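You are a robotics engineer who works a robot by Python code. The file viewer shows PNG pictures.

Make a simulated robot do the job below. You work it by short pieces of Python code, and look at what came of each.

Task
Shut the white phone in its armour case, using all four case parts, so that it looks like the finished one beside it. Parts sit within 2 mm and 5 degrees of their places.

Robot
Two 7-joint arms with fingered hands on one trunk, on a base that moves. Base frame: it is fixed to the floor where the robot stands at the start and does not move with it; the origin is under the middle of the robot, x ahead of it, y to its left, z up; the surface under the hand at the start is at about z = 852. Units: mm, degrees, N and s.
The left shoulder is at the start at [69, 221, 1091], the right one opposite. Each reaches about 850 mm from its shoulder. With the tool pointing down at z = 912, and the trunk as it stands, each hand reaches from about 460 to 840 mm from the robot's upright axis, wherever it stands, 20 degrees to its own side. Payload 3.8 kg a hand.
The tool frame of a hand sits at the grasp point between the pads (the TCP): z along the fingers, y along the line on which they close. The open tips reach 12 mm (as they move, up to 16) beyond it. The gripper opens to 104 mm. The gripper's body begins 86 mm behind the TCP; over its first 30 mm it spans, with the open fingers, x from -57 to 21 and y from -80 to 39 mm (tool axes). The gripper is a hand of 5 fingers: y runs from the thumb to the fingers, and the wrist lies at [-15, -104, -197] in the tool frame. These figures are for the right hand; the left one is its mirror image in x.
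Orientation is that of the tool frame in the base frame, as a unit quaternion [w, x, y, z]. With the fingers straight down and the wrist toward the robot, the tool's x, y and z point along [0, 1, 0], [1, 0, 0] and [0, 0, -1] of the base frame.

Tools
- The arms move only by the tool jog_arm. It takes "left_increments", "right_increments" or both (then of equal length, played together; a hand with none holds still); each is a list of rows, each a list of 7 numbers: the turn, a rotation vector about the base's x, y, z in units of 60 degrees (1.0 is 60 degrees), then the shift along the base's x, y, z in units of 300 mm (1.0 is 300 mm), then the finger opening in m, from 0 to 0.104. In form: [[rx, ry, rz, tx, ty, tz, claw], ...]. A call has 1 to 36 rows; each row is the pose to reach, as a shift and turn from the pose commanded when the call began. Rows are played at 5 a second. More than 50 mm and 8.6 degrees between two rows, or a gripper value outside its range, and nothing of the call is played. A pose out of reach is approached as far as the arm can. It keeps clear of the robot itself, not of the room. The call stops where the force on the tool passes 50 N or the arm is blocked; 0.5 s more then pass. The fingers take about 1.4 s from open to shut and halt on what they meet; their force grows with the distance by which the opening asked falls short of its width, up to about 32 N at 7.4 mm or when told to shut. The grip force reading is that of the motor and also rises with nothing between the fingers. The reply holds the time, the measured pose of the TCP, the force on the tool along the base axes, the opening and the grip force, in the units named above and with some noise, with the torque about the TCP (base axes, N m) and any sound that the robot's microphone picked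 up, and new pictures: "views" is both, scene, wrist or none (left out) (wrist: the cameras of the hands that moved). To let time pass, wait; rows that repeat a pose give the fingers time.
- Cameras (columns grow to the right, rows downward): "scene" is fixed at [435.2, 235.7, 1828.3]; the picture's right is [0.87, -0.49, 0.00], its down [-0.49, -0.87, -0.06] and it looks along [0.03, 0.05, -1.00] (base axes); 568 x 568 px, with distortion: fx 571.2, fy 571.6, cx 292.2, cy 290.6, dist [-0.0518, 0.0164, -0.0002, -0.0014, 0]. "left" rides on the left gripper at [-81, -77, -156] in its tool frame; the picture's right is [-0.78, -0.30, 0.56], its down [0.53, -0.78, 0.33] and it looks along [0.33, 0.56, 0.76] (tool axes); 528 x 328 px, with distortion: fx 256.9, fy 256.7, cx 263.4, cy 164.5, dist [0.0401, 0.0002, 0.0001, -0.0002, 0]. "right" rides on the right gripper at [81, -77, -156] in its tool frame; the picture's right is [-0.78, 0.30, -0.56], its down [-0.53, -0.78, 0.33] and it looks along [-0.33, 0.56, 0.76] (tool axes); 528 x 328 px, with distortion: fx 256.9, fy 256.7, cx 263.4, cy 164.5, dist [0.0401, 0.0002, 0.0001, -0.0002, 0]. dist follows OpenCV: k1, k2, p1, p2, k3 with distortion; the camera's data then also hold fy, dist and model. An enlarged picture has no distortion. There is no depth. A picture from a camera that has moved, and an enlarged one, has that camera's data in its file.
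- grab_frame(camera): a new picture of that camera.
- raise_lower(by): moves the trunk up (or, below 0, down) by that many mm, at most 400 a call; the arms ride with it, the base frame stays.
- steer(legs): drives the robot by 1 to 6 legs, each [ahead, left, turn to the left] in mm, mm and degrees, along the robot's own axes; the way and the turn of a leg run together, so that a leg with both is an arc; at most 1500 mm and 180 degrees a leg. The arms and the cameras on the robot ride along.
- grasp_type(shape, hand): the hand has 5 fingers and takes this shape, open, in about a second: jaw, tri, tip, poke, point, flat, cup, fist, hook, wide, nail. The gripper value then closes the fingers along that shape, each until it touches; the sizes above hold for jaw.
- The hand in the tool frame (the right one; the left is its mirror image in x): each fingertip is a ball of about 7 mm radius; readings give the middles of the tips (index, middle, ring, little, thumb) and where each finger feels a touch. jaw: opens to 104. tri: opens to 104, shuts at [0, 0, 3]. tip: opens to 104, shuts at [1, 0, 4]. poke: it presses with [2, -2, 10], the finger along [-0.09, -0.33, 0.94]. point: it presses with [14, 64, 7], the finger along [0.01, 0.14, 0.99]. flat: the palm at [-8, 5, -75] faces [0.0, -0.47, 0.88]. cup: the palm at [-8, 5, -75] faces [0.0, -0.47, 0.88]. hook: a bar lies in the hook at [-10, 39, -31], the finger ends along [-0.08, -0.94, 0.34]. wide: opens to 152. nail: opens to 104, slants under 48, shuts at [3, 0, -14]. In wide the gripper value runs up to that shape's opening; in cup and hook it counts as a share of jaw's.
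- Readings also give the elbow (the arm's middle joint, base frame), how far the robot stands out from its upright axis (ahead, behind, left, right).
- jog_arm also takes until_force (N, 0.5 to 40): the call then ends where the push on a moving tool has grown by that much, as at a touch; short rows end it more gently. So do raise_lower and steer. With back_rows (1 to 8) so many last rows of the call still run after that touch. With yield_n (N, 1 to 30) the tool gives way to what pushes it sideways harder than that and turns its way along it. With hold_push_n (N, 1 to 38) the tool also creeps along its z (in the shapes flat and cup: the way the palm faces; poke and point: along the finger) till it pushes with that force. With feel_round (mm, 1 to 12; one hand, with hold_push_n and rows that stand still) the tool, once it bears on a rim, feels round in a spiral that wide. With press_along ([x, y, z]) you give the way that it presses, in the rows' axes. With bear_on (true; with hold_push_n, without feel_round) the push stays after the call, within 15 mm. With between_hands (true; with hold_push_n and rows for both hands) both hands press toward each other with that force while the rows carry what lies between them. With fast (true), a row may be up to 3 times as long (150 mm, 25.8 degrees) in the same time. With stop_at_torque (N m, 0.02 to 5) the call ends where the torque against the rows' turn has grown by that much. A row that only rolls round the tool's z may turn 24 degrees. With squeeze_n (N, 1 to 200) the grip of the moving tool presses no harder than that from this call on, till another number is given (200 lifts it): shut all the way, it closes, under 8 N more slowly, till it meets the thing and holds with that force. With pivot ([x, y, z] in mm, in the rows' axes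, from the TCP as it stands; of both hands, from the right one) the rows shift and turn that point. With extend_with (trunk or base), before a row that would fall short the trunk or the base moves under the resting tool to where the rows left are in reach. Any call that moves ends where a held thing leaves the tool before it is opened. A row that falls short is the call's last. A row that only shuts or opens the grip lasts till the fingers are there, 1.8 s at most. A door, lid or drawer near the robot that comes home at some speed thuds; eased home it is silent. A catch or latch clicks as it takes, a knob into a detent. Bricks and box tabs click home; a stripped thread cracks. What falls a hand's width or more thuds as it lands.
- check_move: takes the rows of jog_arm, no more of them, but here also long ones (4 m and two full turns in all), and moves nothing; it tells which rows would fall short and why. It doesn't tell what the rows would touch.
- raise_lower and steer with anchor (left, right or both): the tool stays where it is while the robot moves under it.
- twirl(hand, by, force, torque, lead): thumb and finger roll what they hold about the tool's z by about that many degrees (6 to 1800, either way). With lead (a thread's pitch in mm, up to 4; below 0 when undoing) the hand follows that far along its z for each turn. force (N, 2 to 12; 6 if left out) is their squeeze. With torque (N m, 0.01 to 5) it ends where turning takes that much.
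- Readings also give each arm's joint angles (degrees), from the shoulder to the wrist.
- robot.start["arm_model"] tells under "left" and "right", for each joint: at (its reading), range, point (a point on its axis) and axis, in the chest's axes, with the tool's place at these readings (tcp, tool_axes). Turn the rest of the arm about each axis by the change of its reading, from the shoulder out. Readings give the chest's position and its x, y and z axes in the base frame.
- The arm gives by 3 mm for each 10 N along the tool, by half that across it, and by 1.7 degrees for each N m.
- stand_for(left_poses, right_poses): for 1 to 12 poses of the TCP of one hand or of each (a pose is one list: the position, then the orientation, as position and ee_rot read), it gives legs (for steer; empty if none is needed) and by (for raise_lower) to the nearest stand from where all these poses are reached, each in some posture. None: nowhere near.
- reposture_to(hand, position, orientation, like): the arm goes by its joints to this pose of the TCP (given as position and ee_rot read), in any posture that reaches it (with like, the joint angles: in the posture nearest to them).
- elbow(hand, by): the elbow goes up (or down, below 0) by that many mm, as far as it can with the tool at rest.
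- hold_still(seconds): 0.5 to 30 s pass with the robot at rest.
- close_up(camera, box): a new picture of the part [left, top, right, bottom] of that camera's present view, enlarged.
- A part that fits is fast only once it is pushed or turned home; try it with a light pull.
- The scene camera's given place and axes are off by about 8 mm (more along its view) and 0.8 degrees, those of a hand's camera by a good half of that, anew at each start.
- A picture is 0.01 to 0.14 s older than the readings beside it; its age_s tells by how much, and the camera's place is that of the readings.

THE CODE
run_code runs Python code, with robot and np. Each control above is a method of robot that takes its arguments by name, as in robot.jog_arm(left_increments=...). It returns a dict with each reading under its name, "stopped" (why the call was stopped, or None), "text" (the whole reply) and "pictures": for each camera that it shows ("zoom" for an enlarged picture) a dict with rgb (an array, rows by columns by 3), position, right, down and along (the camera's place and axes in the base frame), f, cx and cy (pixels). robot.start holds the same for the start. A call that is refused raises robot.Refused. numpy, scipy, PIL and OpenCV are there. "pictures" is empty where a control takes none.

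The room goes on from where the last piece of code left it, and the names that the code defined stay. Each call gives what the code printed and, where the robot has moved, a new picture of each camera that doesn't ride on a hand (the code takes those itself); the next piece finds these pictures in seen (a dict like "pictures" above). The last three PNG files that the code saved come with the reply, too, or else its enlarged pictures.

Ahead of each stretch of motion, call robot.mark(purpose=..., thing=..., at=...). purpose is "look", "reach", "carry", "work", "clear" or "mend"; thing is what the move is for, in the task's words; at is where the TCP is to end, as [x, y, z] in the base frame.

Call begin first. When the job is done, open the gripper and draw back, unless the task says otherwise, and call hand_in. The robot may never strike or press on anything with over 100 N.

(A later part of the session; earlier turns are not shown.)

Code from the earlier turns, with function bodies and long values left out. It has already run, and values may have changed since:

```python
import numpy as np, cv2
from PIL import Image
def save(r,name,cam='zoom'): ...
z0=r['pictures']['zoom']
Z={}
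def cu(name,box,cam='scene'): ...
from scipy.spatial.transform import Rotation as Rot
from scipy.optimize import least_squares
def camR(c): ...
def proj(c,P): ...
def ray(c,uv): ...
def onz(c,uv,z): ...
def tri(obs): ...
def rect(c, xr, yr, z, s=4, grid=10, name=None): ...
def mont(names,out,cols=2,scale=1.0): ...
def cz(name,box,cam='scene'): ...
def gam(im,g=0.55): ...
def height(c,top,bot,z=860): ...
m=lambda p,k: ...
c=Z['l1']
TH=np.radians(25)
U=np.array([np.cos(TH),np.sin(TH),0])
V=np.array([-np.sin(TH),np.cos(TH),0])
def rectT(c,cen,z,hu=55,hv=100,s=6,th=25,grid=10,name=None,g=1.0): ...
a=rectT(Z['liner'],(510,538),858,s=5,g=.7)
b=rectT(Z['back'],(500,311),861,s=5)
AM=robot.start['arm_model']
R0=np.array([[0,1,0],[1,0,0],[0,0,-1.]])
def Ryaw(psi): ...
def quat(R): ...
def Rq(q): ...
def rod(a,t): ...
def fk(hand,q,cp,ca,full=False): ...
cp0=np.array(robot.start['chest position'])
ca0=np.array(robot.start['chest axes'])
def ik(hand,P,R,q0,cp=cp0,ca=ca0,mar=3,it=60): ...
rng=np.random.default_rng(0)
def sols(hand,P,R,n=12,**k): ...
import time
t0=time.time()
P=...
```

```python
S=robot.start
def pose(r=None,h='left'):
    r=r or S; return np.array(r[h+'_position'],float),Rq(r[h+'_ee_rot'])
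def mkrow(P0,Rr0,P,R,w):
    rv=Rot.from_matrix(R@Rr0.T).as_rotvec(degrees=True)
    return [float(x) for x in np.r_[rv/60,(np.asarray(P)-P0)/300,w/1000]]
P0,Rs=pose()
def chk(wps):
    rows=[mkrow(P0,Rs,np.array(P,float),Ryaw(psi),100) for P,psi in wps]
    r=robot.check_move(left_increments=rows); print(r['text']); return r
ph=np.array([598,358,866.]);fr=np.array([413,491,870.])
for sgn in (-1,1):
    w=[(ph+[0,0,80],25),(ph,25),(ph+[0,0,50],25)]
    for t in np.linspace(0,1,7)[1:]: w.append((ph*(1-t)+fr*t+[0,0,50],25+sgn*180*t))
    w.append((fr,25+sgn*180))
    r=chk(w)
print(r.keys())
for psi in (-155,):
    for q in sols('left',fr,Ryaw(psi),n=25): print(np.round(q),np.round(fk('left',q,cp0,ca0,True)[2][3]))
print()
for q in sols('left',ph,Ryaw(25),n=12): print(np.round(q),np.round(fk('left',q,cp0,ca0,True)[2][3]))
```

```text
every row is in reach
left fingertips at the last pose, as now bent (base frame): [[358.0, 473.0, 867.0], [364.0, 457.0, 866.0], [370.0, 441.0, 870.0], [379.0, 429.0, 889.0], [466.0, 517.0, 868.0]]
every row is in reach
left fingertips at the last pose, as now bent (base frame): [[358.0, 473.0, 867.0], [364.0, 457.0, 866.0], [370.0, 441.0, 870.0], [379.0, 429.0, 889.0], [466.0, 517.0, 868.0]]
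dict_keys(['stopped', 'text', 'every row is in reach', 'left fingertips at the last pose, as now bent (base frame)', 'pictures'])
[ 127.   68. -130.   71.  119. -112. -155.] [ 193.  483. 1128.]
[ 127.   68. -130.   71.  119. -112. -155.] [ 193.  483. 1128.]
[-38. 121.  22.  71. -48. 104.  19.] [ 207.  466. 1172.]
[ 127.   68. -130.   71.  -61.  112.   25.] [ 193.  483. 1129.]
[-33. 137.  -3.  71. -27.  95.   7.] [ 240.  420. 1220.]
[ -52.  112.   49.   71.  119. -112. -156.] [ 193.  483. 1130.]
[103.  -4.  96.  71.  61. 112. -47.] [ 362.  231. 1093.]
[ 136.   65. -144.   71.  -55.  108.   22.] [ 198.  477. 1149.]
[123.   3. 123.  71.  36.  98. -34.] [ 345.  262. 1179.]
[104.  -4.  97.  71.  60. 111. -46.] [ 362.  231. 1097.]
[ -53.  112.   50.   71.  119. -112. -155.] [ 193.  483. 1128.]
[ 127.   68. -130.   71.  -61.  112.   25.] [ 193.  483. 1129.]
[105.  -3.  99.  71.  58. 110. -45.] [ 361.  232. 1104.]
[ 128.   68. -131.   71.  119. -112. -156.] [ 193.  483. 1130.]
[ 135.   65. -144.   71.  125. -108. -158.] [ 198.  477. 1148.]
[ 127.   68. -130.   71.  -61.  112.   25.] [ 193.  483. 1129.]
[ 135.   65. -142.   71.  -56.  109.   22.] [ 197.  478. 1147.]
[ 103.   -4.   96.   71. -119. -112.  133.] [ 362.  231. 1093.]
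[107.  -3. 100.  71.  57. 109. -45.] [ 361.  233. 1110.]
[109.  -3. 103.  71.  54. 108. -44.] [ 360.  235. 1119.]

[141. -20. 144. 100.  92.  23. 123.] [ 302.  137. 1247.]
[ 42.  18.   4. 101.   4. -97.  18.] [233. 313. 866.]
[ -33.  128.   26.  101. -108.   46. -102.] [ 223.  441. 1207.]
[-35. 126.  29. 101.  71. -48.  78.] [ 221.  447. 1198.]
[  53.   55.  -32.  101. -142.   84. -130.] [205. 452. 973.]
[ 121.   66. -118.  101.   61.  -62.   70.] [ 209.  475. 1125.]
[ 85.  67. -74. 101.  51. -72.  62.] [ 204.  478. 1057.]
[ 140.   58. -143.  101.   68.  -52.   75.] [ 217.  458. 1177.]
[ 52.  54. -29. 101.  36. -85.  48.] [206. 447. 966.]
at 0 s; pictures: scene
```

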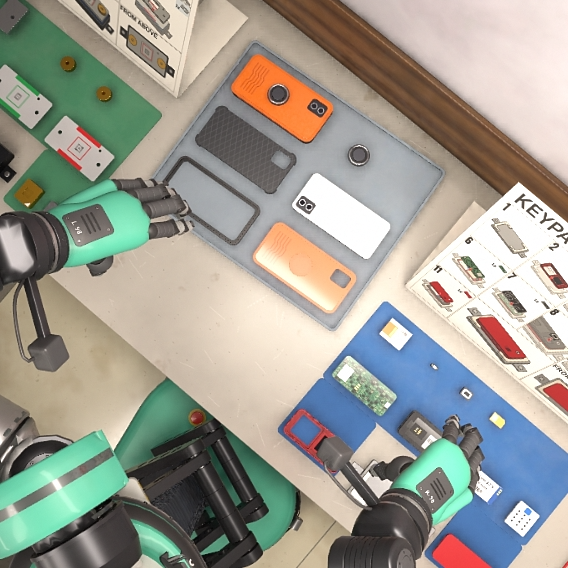

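```python
sc=robot.start['pictures']['scene']
print('cards',onz(sc,np.array([[178,97],[405,278],[248,18],[100,45]]),852).round())
def path(wps,q,n=10):
    out=[];(P,psi)=wps[0]
    for (P1,psi1) in wps[1:]:
        for t in np.linspace(0,1,n+1)[1:]:
            q,e=ik('left',P*(1-t)+P1*t,Ryaw(psi*(1-t)+psi1*t),q)
        print(np.round(P1),round(psi1),np.round(q),round(e,3),np.round(fk('left',q,cp0,ca0,True)[2][3]));P,psi=P1,psi1
    return q
for sgn in (-1,1):
    w=[(P0,0),(ph+[0,0,80],25),(ph,25),(ph+[0,0,50],25)]
    for t in np.linspace(0,1,7)[1:]: w.append((ph*(1-t)+fr*t+[0,0,50],25+sgn*180*t))
    w.append((fr,25+sgn*180))
    path(w,AM['left']['at']);print()
```

```text
cards [[453. 681. 852.]
 [643. 210. 852.]
 [631. 748. 852.]
 [377. 834. 852.]]
[598. 358. 946.] 25 [-23. 129.  25. 100.  84. -51.  68.] 0.0 [ 201.  438. 1236.]
[598. 358. 866.] 25 [-32. 130.  23. 101.  73. -44.  79.] 0.001 [ 225.  435. 1215.]
[598. 358. 916.] 25 [-26. 130.  24. 101.  80. -48.  72.] 0.0 [ 209.  437. 1229.]
[567. 380. 917.] -5 [-19. 112.  23. 102.  93. -42.  22.] 0.0 [ 152.  487. 1179.]
[536. 402. 917.] -35 [-22. 102.  30.  94. 118. -52. -32.] 0.0 [ 132.  503. 1139.]
[506. 424. 918.] -65 [-31. 105.  36.  81. 137. -70. -73.] 0.0 [ 148.  498. 1142.]
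[475. 447. 919.] -95 [ -38.  111.   39.   70.  144.  -91. -104.] 0.001 [ 178.  486. 1151.]
[444. 469. 919.] -125 [ -42.  116.   39.   65.  138. -106. -131.] 0.001 [ 197.  476. 1156.]
[413. 491. 920.] -155 [ -34.  118.   28.   71.  129. -112. -158.] 0.001 [ 194.  471. 1176.]
[413. 491. 870.] -155 [ -40.  118.   28.   71.  129. -106. -160.] 0.0 [ 203.  471. 1162.]

[598. 358. 946.] 25 [-23. 129.  25. 100.  84. -51.  68.] 0.0 [ 201.  438. 1236.]
[598. 358. 866.] 25 [-32. 130.  23. 101.  73. -44.  79.] 0.001 [ 225.  435. 1215.]
[598. 358. 916.] 25 [-26. 130.  24. 101.  80. -48.  72.] 0.0 [ 209.  437. 1229.]
[567. 380. 917.] 55 [-24. 135.  22. 102.  81. -65. 101.] 0.001 [ 217.  420. 1246.]
[536. 402. 917.] 85 [-27. 139.  22.  98.  91. -79. 122.] 0.001 [ 232.  404. 1251.]
[506. 424. 918.] 115 [-30. 140.  21.  90. 104. -91. 140.] 0.0 [ 243.  398. 1245.]
[475. 447. 919.] 145 [ -32.  139.   20.   82.  117. -100.  157.] 0.0 [ 246.  405. 1233.]
[444. 469. 919.] 175 [-30. 144.   3.  75. 140. -99. 169.] 0.0 [ 249.  391. 1247.]
[413. 491. 920.] 205 [ -32.  144.  -14.   65.  161. -101.  169.] 0.161 [ 249.  398. 1238.]
[413. 491. 870.] 205 [-36. 144. -14.  67. 161. -95. 169.] 0.167 [ 261.  397. 1224.]
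at 0 s; pictures: none, as the robot has not moved
```

```python
L=[]
for i in range(6):
    r=robot.grab_frame(camera='left');c=r['pictures']['left'];L.append(np.r_[c['position'],c['along']])
print(np.array(L)); print(r.keys(), r['text'])
Image.fromarray(np.vstack([rectT(z0,(500,311),858,hu=70,hv=110,s=4),rectT(z0,(414,490),858,hu=70,hv=110,s=4)])).save('a.png')
```

```text
[[ 2.4770e+02  3.2240e+02  1.3136e+03  5.5520e-01  3.3410e-01 -7.6160e-01]
 [ 2.4770e+02  3.2240e+02  1.3136e+03  5.5520e-01  3.3410e-01 -7.6160e-01]
 [ 2.4770e+02  3.2240e+02  1.3136e+03  5.5520e-01  3.3410e-01 -7.6160e-01]
 [ 2.4770e+02  3.2240e+02  1.3136e+03  5.5520e-01  3.3410e-01 -7.6160e-01]
 [ 2.4770e+02  3.2240e+02  1.3136e+03  5.5520e-01  3.3410e-01 -7.6160e-01]
 [ 2.4770e+02  3.2240e+02  1.3136e+03  5.5520e-01  3.3410e-01 -7.6160e-01]]
dict_keys(['stopped', 'text', 'taken', 'pictures']) taken
at 0 s; pictures: a.png
```

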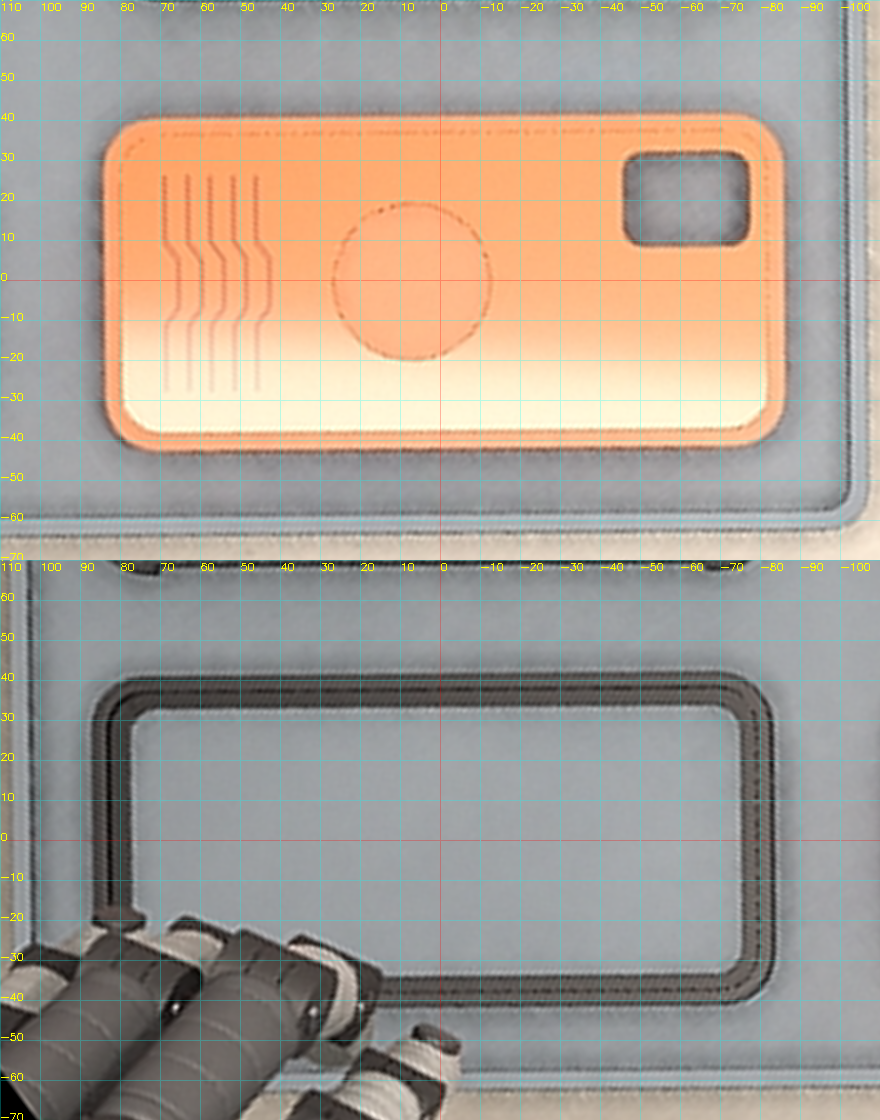

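```python
from scipy.interpolate import PchipInterpolator
CMD={'P':np.array([324.8,403.8,1159.2]),'R':Ryaw(0),'w':104.}
LOG=[]
def show(r):
    P,R=pose(r); e=Rot.from_matrix(R@R0.T).as_euler('zyx',degrees=True)
    print('t',r['clock'],'stopped',r['stopped'],'P',P,'yaw/pitch/roll',np.round(e,2),'F',r['left_ft_force'],'T',r['left_ft_torque'],'w',r['left_grip_width'],'gf',r['left_grasp_force'])
    print('  tips',r['left_fingertips'],'q',r['left_joint angles'])
    ex={k:v for k,v in r.items() if not k.startswith('right') and k not in robot.start}
    if ex: print('  ',ex)
def play(poses,**kw):
    # poses: list of (P,R,w)
    rows=[mkrow(CMD['P'],CMD['R'],P,R,w) for P,R,w in poses]
    r=robot.jog_arm(left_increments=rows,**kw); LOG.append(r)
    if r['stopped'] is None and not any(k in kw for k in('hold_push_n','yield_n')):
        CMD['P'],CMD['R']=np.array(poses[-1][0],float),poses[-1][1]
    else:
        CMD['P'],CMD['R']=pose(r)
    CMD['w']=poses[-1][2]
    show(r); return r
def yaw_of(R): return Rot.from_matrix(R@R0.T).as_euler('zyx',degrees=True)[0]
def curve(wps,vmax=40,amax=7.5,nmin=2):
    # wps: list of (P,yaw,w), first is the start; smooth path, eased at both ends
    X=np.array([np.r_[p,y,w] for p,y,w in wps],float)
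    d=np.maximum(np.linalg.norm(np.diff(X[:,:3],axis=0),axis=1)/vmax,np.abs(np.diff(X[:,3]))/amax)+1e-3
    s=np.r_[0,np.cumsum(d)];f=PchipInterpolator(s,X)
    n=max(nmin,int(np.ceil(s[-1]))+2)
    while True:
        v=np.minimum(1,np.minimum((np.arange(n)+1)/2.5,(n-np.arange(n))/3.5));t=np.cumsum(v)/v.sum()*s[-1]
        Y=f(t);D=np.diff(np.vstack([X[0],Y]),axis=0)
        if np.linalg.norm(D[:,:3],axis=1).max()<=min(48,vmax*1.15) and np.abs(D[:,3]).max()<=8.4: break
        n+=1
    return [(y[:3],Ryaw(y[3]),y[4]) for y in Y]
robot.mark(purpose='reach',thing='white phone',at=[598,358,868])
r=robot.grasp_type(shape='tri',hand='left');show(r)
r=play(curve([(CMD['P'],0,104),((540,368,1030),20,92),((597,358,945),25.3,88)]),views='wrist')
save(r,'a.png','left');Z['L1']=r['pictures']['left']
print({k:v for k,v in Z['L1'].items() if k!='rgb'})
```

```text
t 0.9 stopped None P [ 324.7  403.9 1159.3] yaw/pitch/roll [ 0.  0. -0.] F [0.2, 0.1, -0.3] T [0.0, 0.0, -0.01] w 101.6 gf 0.1
  tips [[-8.6, 58.5, 3.5], [8.7, 59.4, 3.5], [24.9, -6.9, -52.7], [37.5, -7.8, -55.1], [0.5, -59.4, 1.8]] q [78.9, 119.3, -23.0, 119.7, 116.8, -86.3, 15.5]
t 4.5 stopped None P [598.8 357.3 944.2] yaw/pitch/roll [25.16  0.06 -0.1 ] F [0.0, -0.2, -0.8] T [-0.01, 0.01, 0.01] w 85.8 gf 0.1
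  tips [[-8.1, 46.7, 5.7], [9.8, 42.1, 3.4], [24.9, -6.7, -57.3], [35.4, -8.6, -64.7], [-1.5, -35.9, 5.4]] q [-20.4, 133.0, 20.6, 100.3, 86.5, -47.7, 69.7]
   {"left joints allow a turn about the tool's z of": [130.0, -90.0]}
{'position': array([ 560.9,  250.7, 1098.3]), 'right': array([ 0.0632, -0.83  , -0.5542]), 'down': array([-0.9309,  0.1513, -0.3326]), 'along': array([ 0.3599,  0.5369, -0.763 ]), 'f': 256.9, 'cx': 263.4, 'cy': 164.5, 'fy': 256.7, 'dist': array([ 0.0401,  0.0002,  0.0001, -0.0002,  0.    ]), 'model': 'radial', 'age_s': 0.048}
at 4 s; pictures: scene, a.png
```

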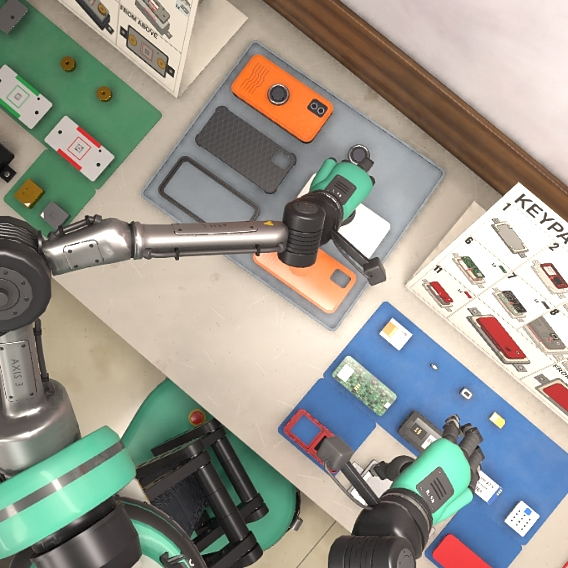

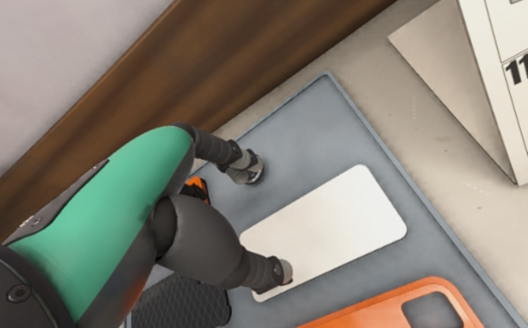

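```python
r=robot.hold_still(seconds=0.5);show(r);print(r['text'])
cz('p1a',[300,150,420,260],'left');cz('p1b',[225,205,345,310],'left');cz('p1c',[190,120,310,310],'left');cz('p1d',[340,255,480,328],'left')
mont(['p1a','p1b','p1c','p1d'],'a.png',2,1.3)
print({k:v for k,v in Z['p1a'].items() if k!='rgb'})
```

```text
t 5.0 stopped None P [598.9 357.2 944.4] yaw/pitch/roll [25.16  0.06 -0.1 ] F [0.8, -0.1, -0.5] T [0.02, 0.01, 0.01] w 88.4 gf 0.0
  tips [[-7.9, 51.2, 4.7], [8.6, 51.5, 3.4], [24.6, -6.9, -56.4], [35.6, -7.5, -62.0], [-0.2, -51.2, 2.7]] q [-20.4, 133.0, 20.6, 100.3, 86.5, -47.7, 69.6]
   {'left_mean force': [0.23, 0.02, -0.15]}
clock: 5.0
left_position: [598.9, 357.2, 944.4]
left_ee_rot: [0.0, 0.536, 0.844, -0.001]
left_ft_force: [0.8, -0.1, -0.5]
left_mean force: [0.23, 0.02, -0.15]
left_ft_torque: [0.02, 0.01, 0.01]
left_grip_width: 88.4
left_grasp_force: 0.0
left_shape: tri
left_fingertips: [[-7.9, 51.2, 4.7], [8.6, 51.5, 3.4], [24.6, -6.9, -56.4], [35.6, -7.5, -62.0], [-0.2, -51.2, 2.7]]
left_joint angles: [-20.4, 133.0, 20.6, 100.3, 86.5, -47.7, 69.6]
left_elbow: [201.0, 426.3, 1255.7]
right_position: [495.8, 24.9, 1093.5]
right_ee_rot: [-0.001, 0.707, 0.707, 0.0]
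right_ft_force: [0.7, 0.5, 0.4]
right_mean force: [0.25, -0.01, 0.06]
right_ft_torque: [-0.01, 0.0, 0.07]
right_grip_width: 103.6
right_grasp_force: 0.1
right_shape: jaw
right_fingertips: [[6.0, 57.8, 2.9], [-11.3, 58.5, 4.0], [-27.8, 58.6, 0.1], [-43.3, 57.2, -18.5], [-0.1, -58.8, 2.7]]
right_joint angles: [138.6, 22.1, -95.3, 100.0, -91.2, 84.8, -102.1]
right_elbow: [297.3, -304.1, 1258.9]
trunk travel left (down, up): [-175.0, 281.0]
robot x, y, heading: [3.7, -2.3, 0.1]
stands out: [665.0, 381.0, 505.0, 364.0]
chest position: [29.5, -0.8, 1099.0]
chest axes: [[0.9786, 0.0, -0.2059], [0.0, 1.0, -0.0001], [0.2059, 0.0001, 0.9786]]
{'position': array([ 561. ,  250.7, 1098.5]), 'right': array([ 0.0632, -0.83  , -0.5543]), 'down': array([-0.9309,  0.1513, -0.3326]), 'along': array([ 0.3599,  0.537 , -0.763 ]), 'f': 770.5, 'cx': -22.2, 'cy': 43.4, 'age_s': 0.025}
at 5 s; pictures: scene, a.png
```

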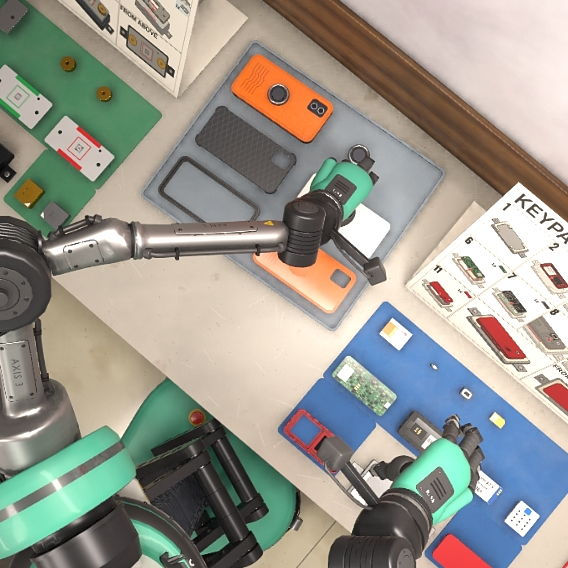

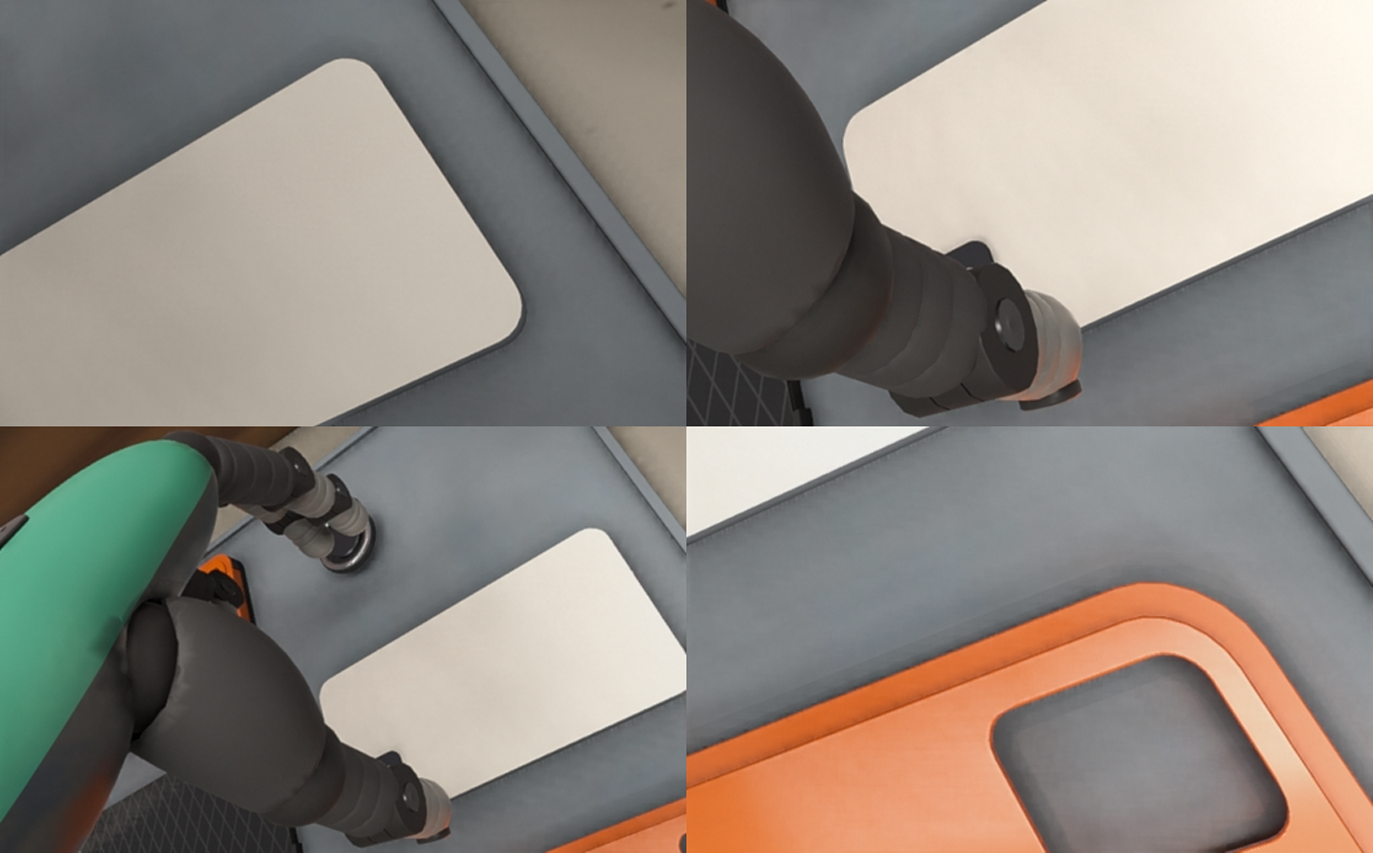

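```python
from scipy.ndimage import map_coordinates, gaussian_filter1d, gaussian_filter
def rr_pts(a,b,r,step=2.0):
    # rounded rect, half sizes a (u), b (v); returns points, outward normals
    P=[];N=[]
    for s in (1,-1):
        for v in np.arange(-(b-r),(b-r),step): P.append((s*a,v));N.append((s,0))
        for u in np.arange(-(a-r),(a-r),step): P.append((u,s*b));N.append((0,s))
    for su in(1,-1):
        for sv in(1,-1):
            for t in np.linspace(0,np.pi/2,max(3,int(r*1.57/step))+2)[1:-1]:
                n=(su*np.cos(t),sv*np.sin(t));P.append((su*(a-r)+r*n[0],sv*(b-r)+r*n[1]));N.append(n)
    return np.array(P),np.array(N)
def rr_sd(p,a,b,r):
    q=np.abs(p)-[a-r,b-r]
    return np.linalg.norm(np.maximum(q,0),axis=-1)+np.minimum(q.max(-1),0)-r
def Rz(th): return Rot.from_euler('z',th,degrees=True).as_matrix()
def corr(c,d):
    # d: 3 shifts (mm) and 3 turns (deg) in the camera's own axes
    M=camR(c);c2=dict(c);c2['position']=c['position']+np.asarray(d[:3])@M
    M2=Rot.from_rotvec(np.radians(d[3:6])).as_matrix().T@M
    c2['right'],c2['down'],c2['along']=M2;return c2
def find_edges(c,T,Rm,shape,off=(0,0),rng_mm=3,mode='grad',sel=None,step=2.0,minstr=8,sig=1.0):
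    p,n=rr_pts(*shape,step=step)
    if sel is not None:
        k=sel(p,n);p,n=p[k],n[k]
    P=T+np.c_[p+off,np.zeros(len(p))]@Rm.T;N=np.c_[n,np.zeros(len(p))]@Rm.T;Tn=np.cross(Rm[:,2],N)
    im=c['rgb'].astype(float);H,W=im.shape[:2];out=[]
    for Pi,Ni,Ti in zip(P,N,Tn):
        a,b=proj(c,Pi-rng_mm*Ni),proj(c,Pi+rng_mm*Ni)
        if min(a.min(),b.min())<3 or max(a[0],b[0])>W-4 or max(a[1],b[1])>H-4: continue
        Lp=np.linalg.norm(b-a);m=int(Lp*4)+1;ts=np.linspace(-rng_mm,rng_mm,m)
        uv=proj(c,Pi+ts[:,None,None]*Ni+np.array([-.5,-.25,0,.25,.5])[None,:,None]*Ti)
        pr=np.stack([map_coordinates(im[...,k],[uv[...,1],uv[...,0]],order=1).mean(1) for k in range(3)],-1)
        if mode=='line':
            g=gaussian_filter1d(pr.mean(1),4*sig,order=2,mode='nearest')*16*2
        else:
            G=gaussian_filter1d(pr,3*sig,axis=0,order=1,mode='nearest')*4
            g={'grad':lambda:np.linalg.norm(G,axis=1)/1.73,'fall':lambda:-G.mean(1),'rise':lambda:G.mean(1),
               'orange':lambda:-(G[:,0]-G[:,2]),'unorange':lambda:(G[:,0]-G[:,2])}[mode]()
        i=g.argmax()
        if i<2 or i>m-3 or g[i]<minstr: continue
        dl=0.5*(g[i-1]-g[i+1])/(g[i-1]-2*g[i]+g[i+1]-1e-9)
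        out.append(proj(c,Pi+(ts[i]+dl*(ts[1]-ts[0]))*Ni))
    return np.array(out).reshape(-1,2)
def local(c,uv,T,Rm):
    d=ray(c,uv);n=Rm[:,2];t=((T-c['position'])@n)/(d@n)
    return ((c['position']+d*t[:,None]-T)@Rm)[:,:2]
def draw(c,T,Rm,shape,off=(0,0),pts=None,im=None,sc=2,col=(0,255,0)):
    if im is None: im=cv2.resize(c['rgb'],None,fx=sc,fy=sc,interpolation=cv2.INTER_CUBIC)
    p,_=rr_pts(*shape,step=1.5);uv=proj(c,T+np.c_[p+off,np.zeros(len(p))]@Rm.T)
    for x in uv:
        if np.abs(x).max()<5000: cv2.circle(im,tuple(np.round((x+.5)*sc-.5).astype(int)),1,col,-1)
    if pts is not None:
        for x in pts: cv2.circle(im,tuple(np.round((x+.5)*sc-.5).astype(int)),1,(255,0,0),-1)
    return im
PH=(37.25,80.6,9.5)
def fit1(c,x0,z,shape,mode,sel=None,rngs=(7,2),free_size=False,minstr=8):
    x=np.array(list(x0)+[shape[0],shape[1],shape[2]],float)
    for rg in rngs:
        e=find_edges(c,np.array([x[0],x[1],z]),Rz(x[2]),x[3:6],rng_mm=rg,mode=mode,sel=sel,minstr=minstr)
        def f(y):
            return np.r_[rr_sd(local(c,e,np.array([y[0],y[1],z]),Rz(y[2])),*y[3:6]),(y[3:6]-shape)*(0.02 if free_size else 30)]
        s=least_squares(f,x,loss='cauchy',f_scale=0.15*rg);x=s.x
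    res=s.fun[:-3];k=np.abs(res)<0.5
    return x,e[k],np.std(res[k])
E={}
for n in ['phone','Lphone','p1c','p1a','p1b']:
    x,e,sd=fit1(Z[n],(598.5,357.5,25.4),861,PH,'fall',free_size=n in('phone','Lphone','p1c'),rngs=(9,4,1.5),minstr=12);E[n]=e
    print(n,x.round(2),len(e),round(sd,3))
c=Z['p1c'];im=cv2.resize(c['rgb'],None,fx=2,fy=2,interpolation=cv2.INTER_CUBIC)
P,R=pose(r)
for t in np.array(r['left_fingertips'])[[0,1,4]]:
    X=P+R@t;uv=proj(c,X);rad=7*c['f']/((X-c['position'])@c['along'])
    cv2.circle(im,tuple((uv*2).astype(int)),int(rad*2),(0,255,0),1)
Image.fromarray(im).save('a.png')
print((c['position']-P)@R, camR(c)@R)
```

```text
phone [598.47 356.37  25.47  37.33  80.66   9.18] 230 0.019
Lphone [593.06 359.03  25.11  36.84  79.63   9.22] 226 0.029
p1c [590.96 359.83  25.03  36.71  79.48   9.29] 163 0.034
p1a [590.32 360.76  25.06  36.64  80.6    9.5 ] 110 0.044
p1b [591.71 358.38  25.9   37.25  80.6    9.5 ] 61 0.209
[ -80.44345605  -79.84678527 -153.87920997] [[-0.77751117 -0.29477356  0.55563267]
 [ 0.53311427 -0.7776641   0.33334214]
 [ 0.33382861  0.55536371  0.76170573]]
at 5 s; pictures: a.png
```

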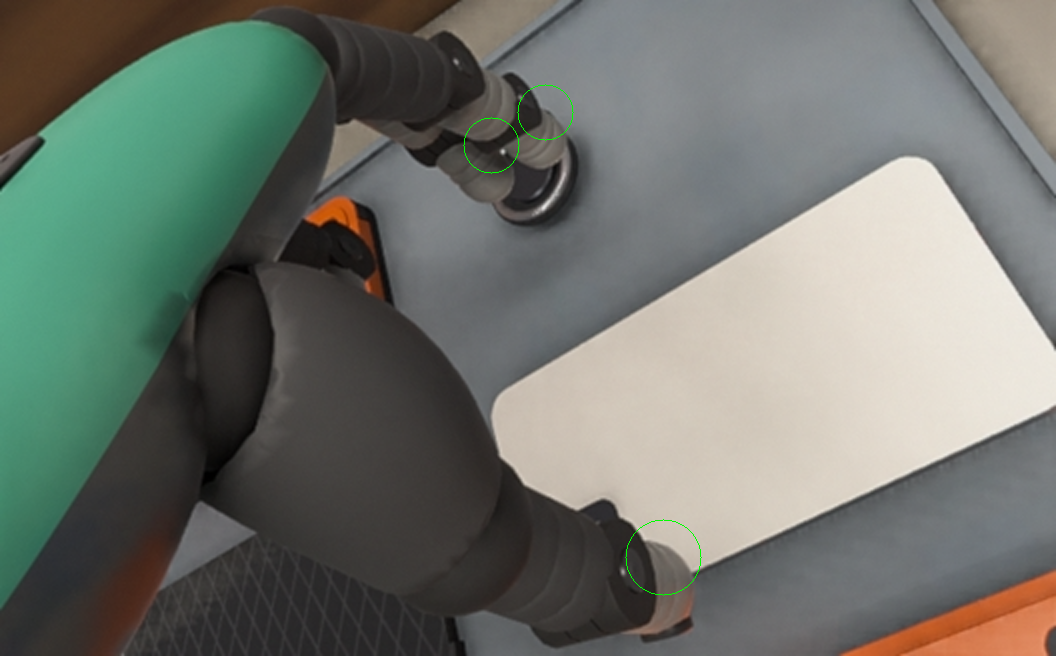

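```python
cz('f1',[212,140,292,190],'left');cz('f2',[235,245,315,295],'left')
def tipsover(c,r,sc=2,P=None,R=None):
    im=cv2.resize(gam(c['rgb'],.8),None,fx=sc,fy=sc,interpolation=cv2.INTER_CUBIC)
    if P is None: P,R=pose(r)
    for t in np.array(r['left_fingertips'])[[0,1,4]]:
        X=P+R@t;d=X-c['position'];D=np.linalg.norm(d);d/=D
        a=np.cross(d,[0,0,1]);a/=np.linalg.norm(a);b=np.cross(d,a)
        for k in np.linspace(0,2*np.pi,50):
            uv=proj(c,X+7*(a*np.cos(k)+b*np.sin(k)));cv2.circle(im,tuple(np.round(uv*sc).astype(int)),1,(0,255,0),-1)
    return im
r1=r
Image.fromarray(np.vstack([tipsover(Z['f1'],r),tipsover(Z['f2'],r)])).save('a.png')
print(fk('left',r['left_joint angles'],np.array(r['chest position']),r['chest axes'])[0])
```

```text
[597.10748181 356.94778615 944.16283642]
at 5 s; pictures: a.png
```

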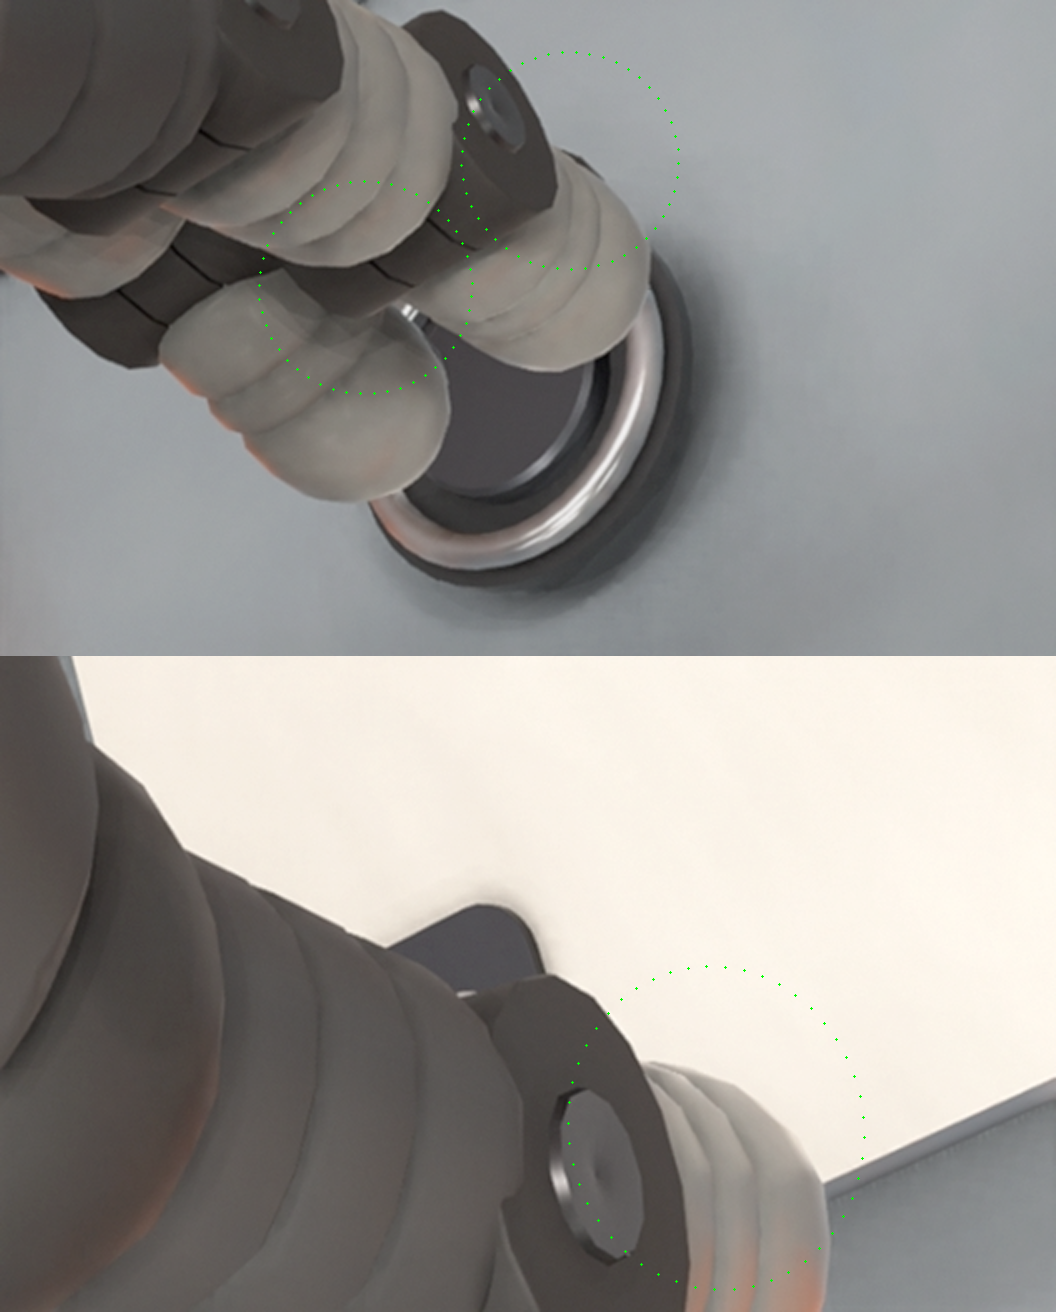

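```python
cz('f2',[245,250,325,300],'left')
CAMP=np.array([-81,-77,-156.]);CAMM=np.array([[-0.7771,-0.2952,0.5559],[0.5335,-0.7775,0.3329],[0.334,0.5553,0.7617]])
u_,s_,v_=np.linalg.svd(CAMM);CAMM=u_@v_
def toolcam(c,d):
    c2=dict(c);c2['position']=CAMP.copy();c2['right'],c2['down'],c2['along']=CAMM;return corr(c2,d)
def ball_outline(c,X,ang,rad=7):
    d=X-c['position'];D=np.linalg.norm(d);d/=D
    a=c['right']-d*(d@c['right']);a/=np.linalg.norm(a);b=np.cross(d,a);k=np.radians(ang)
    return proj(c,X+np.asarray(rad)[...,None]*(a*np.cos(k)[...,None]+b*np.sin(k)[...,None]))
def over2(c,tips,d,sc=2):
    c=toolcam(c,d);im=cv2.resize(gam(c['rgb'],.8),None,fx=sc,fy=sc,interpolation=cv2.INTER_CUBIC)
    for t in tips:
        for uv in ball_outline(c,np.array(t),np.arange(0,360,6.)): cv2.circle(im,tuple(np.round((uv+.5)*sc-.5).astype(int)),1,(0,255,0),-1)
    return im
tips1=np.array(r1['left_fingertips'])[[0,1,4]]
d=np.array([1,-3.8,0,0,0,0.])
Image.fromarray(np.vstack([over2(Z['f1'],tips1,d),over2(Z['f2'],tips1,d)])).save('a.png')
```

```text
at 5 s; pictures: a.png
```

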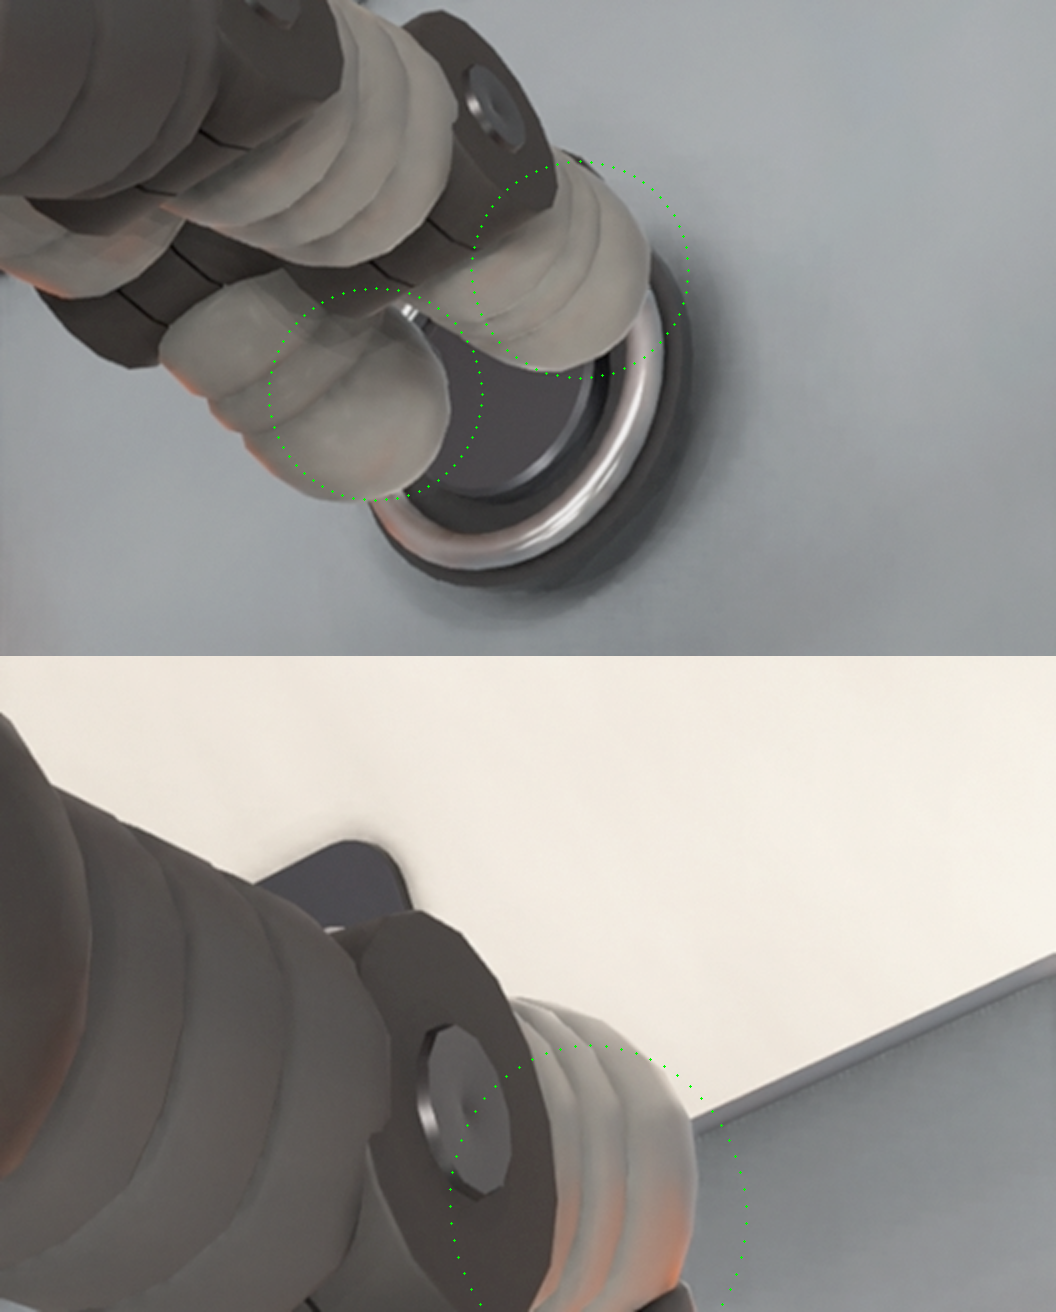

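```python
BO=[(Z['f1'],tips1[0],np.array([(625,205),(645,243),(650,270),(645,305),(625,338),(590,361),(555,371),(520,366)])/2-.25),
    (Z['f1'],tips1[1],np.array([(425,335),(443,368),(450,403),(443,447),(415,483),(375,499),(340,501),(300,490),(270,467)])/2-.25),
    (Z['f2'],tips1[2],np.array([(610,365),(655,400),(690,460),(697,520),(690,590),(678,625)])/2-.25)]
def ballres(d):
    o=[]
    for c,t,uv in BO:
        c=toolcam(c,d);dd=ray(c,uv);v=t-c['position'];o.append(np.linalg.norm(np.cross(dd,v),axis=1)-7)
    return np.concatenate(o)
s=least_squares(lambda d:np.r_[ballres(d)/0.6,d[:3]/2.5,d[3:]/0.27],np.zeros(6));print(s.x.round(2),ballres(s.x).round(2))
dT=s.x
# phone in the tool frame from the present pictures
def handcam(c,P,R,d):
    t=toolcam(c,d);t['position']=P+R@t['position']
    for k in('right','down','along'): t[k]=R@t[k]
    return t
def toolpose_from_cam(c):
    R=camR(c).T@CAMM; return c['position']-R@CAMP,R
Pc0,Rc0=toolpose_from_cam(Z['Lphone']);Pc1,Rc1=toolpose_from_cam(Z['p1c']);print(Pc0,Pc1)
def res(x):
    dh,ds,ph_=x[:6],x[6:12],x[12:]
    T=np.array([ph_[0],ph_[1],ph_[2]]);o=[]
    for n in ['phone','Lphone','p1c','p1a']:
        c=corr(Z[n],ds if n=='phone' else dh)
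        o.append(rr_sd(local(c,E[n],T,Rz(ph_[3])),*ph_[4:7])/0.25/np.sqrt(len(E[n])/20))
    return np.r_[np.concatenate(o),ballres(dh)/0.8,dh[:3]/2.5,dh[3:]/0.27,ds[:3]/[4,4,7],ds[3:]/0.46,(ph_[2]-862)/4]
s=least_squares(res,np.r_[dT,np.zeros(6),595,358,861,25.2,37,80,9.2]);print(s.x[:6].round(2),s.x[6:12].round(2),s.x[12:].round(2),s.cost)
print(np.sqrt(np.diag(np.linalg.inv(s.jac.T@s.jac))).round(2))
dh,ds=s.x[:6],s.x[6:12]
print('phone in tool',(s.x[12:15]-Pc1)@Rc1)
```

```text
[ 2.56 -2.91 -2.53  0.21  0.19  0.24] [-0.32 -0.28 -0.18 -0.1  -0.14 -0.34 -0.32 -0.46 -0.37 -0.22  0.06  0.49
  0.62  0.34  0.18  0.08 -0.05  0.42  0.28  0.09 -0.22 -0.03  0.22]
[ 324.6906862   403.44033988 1157.63104681] [596.11306972 356.45956784 942.26201141]
[ 3.39 -4.61 -2.73 -0.25 -0.11 -0.16] [ 0.03 -0.63 10.38 -0.12 -0.19  0.15] [593.51 355.4  861.9   25.3   36.81  79.69   9.12] 14.766649427029646
[0.36 0.36 1.18 0.06 0.06 0.12 3.47 3.46 2.16 0.21 0.2  0.16 0.38 0.62
 0.89 0.15 0.07 0.13 0.29]
phone in tool [ 0.27419833 -2.68427971 80.36307362]
at 5 s; pictures: none, as the robot has not moved
```

```python
PH=(36.85,79.75,9.1)
Pt=CMD['P']-2.7*U+0.3*V+np.array([0,0,-67.])
r=play(curve([(CMD['P'],25.3,88),(Pt,25.45,88)],vmax=25),views='wrist');Z['L2']=r['pictures']['left'];r2=r
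cz('p2a',[200,100,470,320],'left');cz('p2b',[330,100,490,260],'left');cz('p2c',[205,140,335,310],'left')
mont(['L2','p2a','p2b','p2c'],'a.png',2,1.3)
```

```text
t 6.4 stopped None P [594.6 357.8 878. ] yaw/pitch/roll [25.16  0.06 -0.1 ] F [-0.5, 0.1, -0.8] T [0.05, -0.02, -0.02] w 88.5 gf 0.0
  tips [[-7.9, 51.2, 4.7], [8.6, 51.5, 3.4], [25.4, -6.8, -54.9], [35.6, -7.5, -62.0], [-0.2, -51.2, 2.7]] q [-28.5, 131.8, 20.5, 101.7, 75.7, -43.3, 79.2]
   {"left joints allow a turn about the tool's z of": [130.0, -90.0]}
at 6 s; pictures: scene, a.png
```

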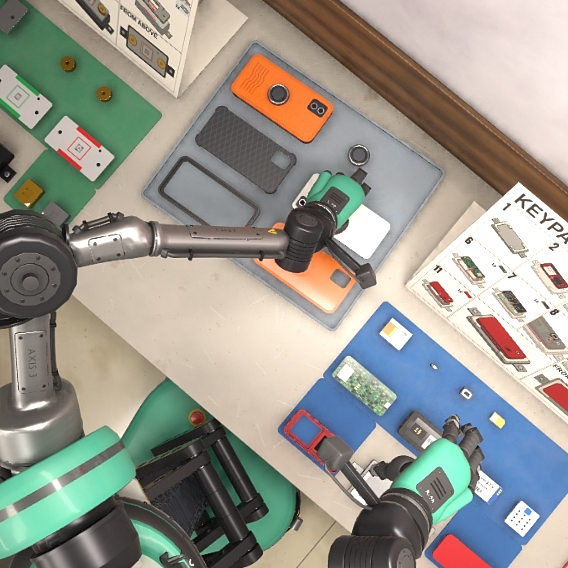

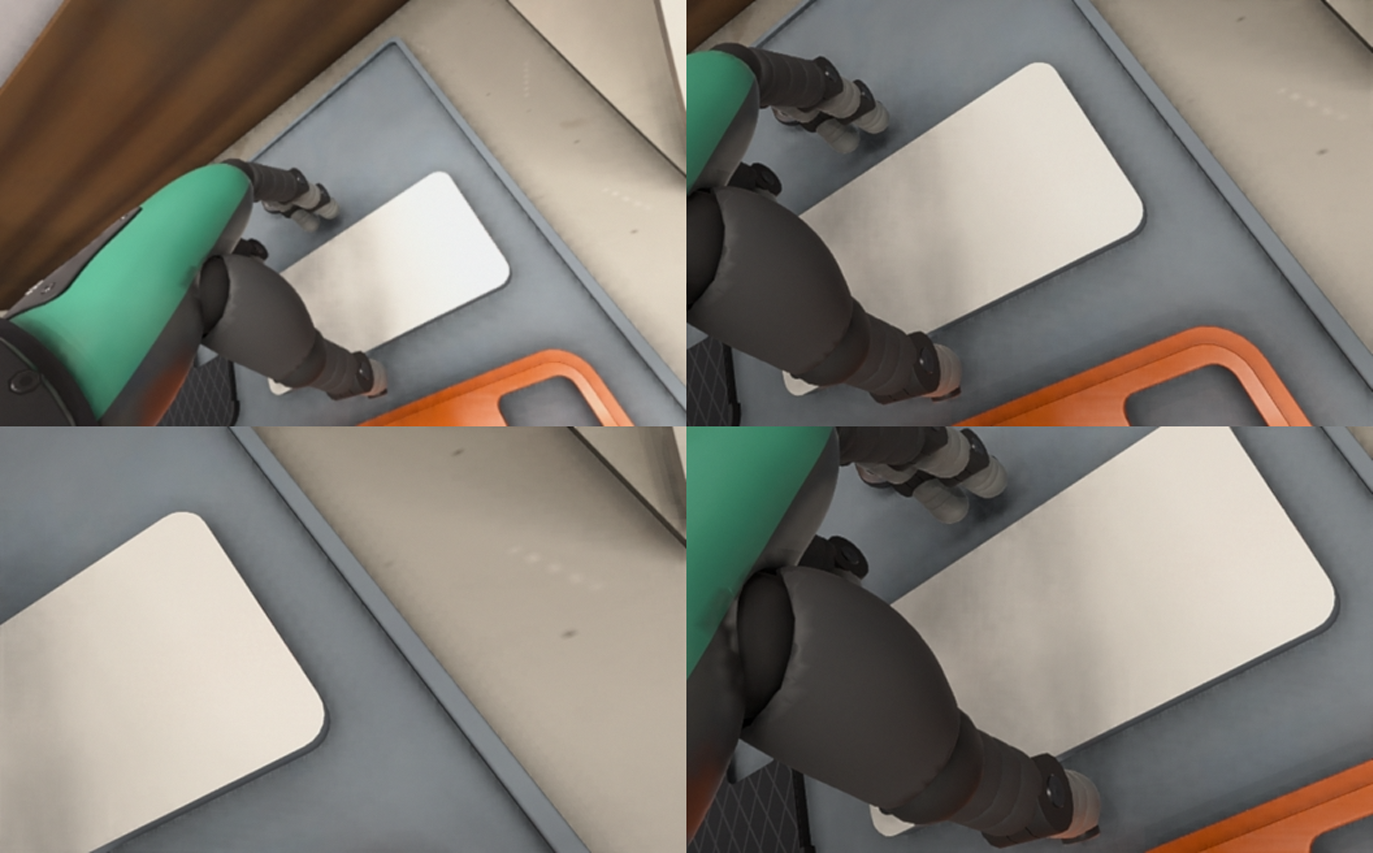

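```python
Pc2,Rc2=toolpose_from_cam(Z['p2a']);print('cam tcp',Pc2,yaw_of(Rc2),'fk',fk('left',r2['left_joint angles'],np.array(r2['chest position']),r2['chest axes'])[0])
for n in ['p2a','p2b','p2c']:
    x,e,sd=fit1(corr(Z[n],dh),(593.5,355.4,25.3),861.9,PH,'fall',rngs=(4,1.5),minstr=12);E[n]=e
    print(n,x.round(2),len(e),round(sd,3))
def fit6(obs,T0,R0_,shape,fix_tilt=False):
    def f(y):
        Rm=Rot.from_rotvec(np.radians(y[3:])).as_matrix()@R0_
        return np.r_[np.concatenate([rr_sd(local(c,e,T0+y[:3],Rm),*shape) for c,e in obs]),y[3:5]*(50 if fix_tilt else .01)]
    s=least_squares(f,np.zeros(6),loss='cauchy',f_scale=.2)
    return T0+s.x[:3],Rot.from_rotvec(np.radians(s.x[3:])).as_matrix()@R0_,np.median(np.abs(s.fun))
for ft in(False,True):
    T,Rm,md=fit6([(corr(Z[n],dh),E[n]) for n in['p2a','p2b','p2c']],np.array([593.5,355.4,861.9]),Rz(25.3),PH,ft)
    print(T,Rot.from_matrix(Rm).as_euler('zyx',degrees=True),md,'tool',(T-Pc2)@Rc2)
c=corr(Z['Lphone'],dh);im=None
for h,col in((0,(0,255,0)),(8,(255,0,0))): im=draw(c,np.array([593.5,355.4,861.9-h]),Rz(25.3),PH,im=im,col=col)
c=corr(Z['p2c'],dh);im2=None
for h,col in((0,(0,255,0)),(8,(255,0,0))): im2=draw(c,T-[0,0,h],Rm,PH,im=im2,col=col)
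Image.fromarray(np.vstack([im,im2])).save('a.png')
```

```text
cam tcp [594.1337268  356.24726173 875.96002217] 25.10583573516139 fk [593.944715   357.00028894 877.5690998 ]
p2a [594.98 354.66  25.21  36.73  79.75   9.1 ] 158 0.07
p2b [594.84 354.62  25.27  36.67  79.75   9.1 ] 98 0.024
p2c [594.87 354.6   25.23  36.68  79.75   9.1 ] 141 0.075
[595.14044942 354.79180495 861.2723285 ] [25.29409863  0.08417134  0.13952389] 0.03927369023232963 tool [-1.71498085  0.30898069 14.69059685]
[595.11801629 354.7738244  861.3631673 ] [2.52513101e+01 1.25823481e-01 2.84222319e-04] 0.042282986018586044 tool [-1.72193026  0.2809451  14.59980677]
at 6 s; pictures: a.png
```

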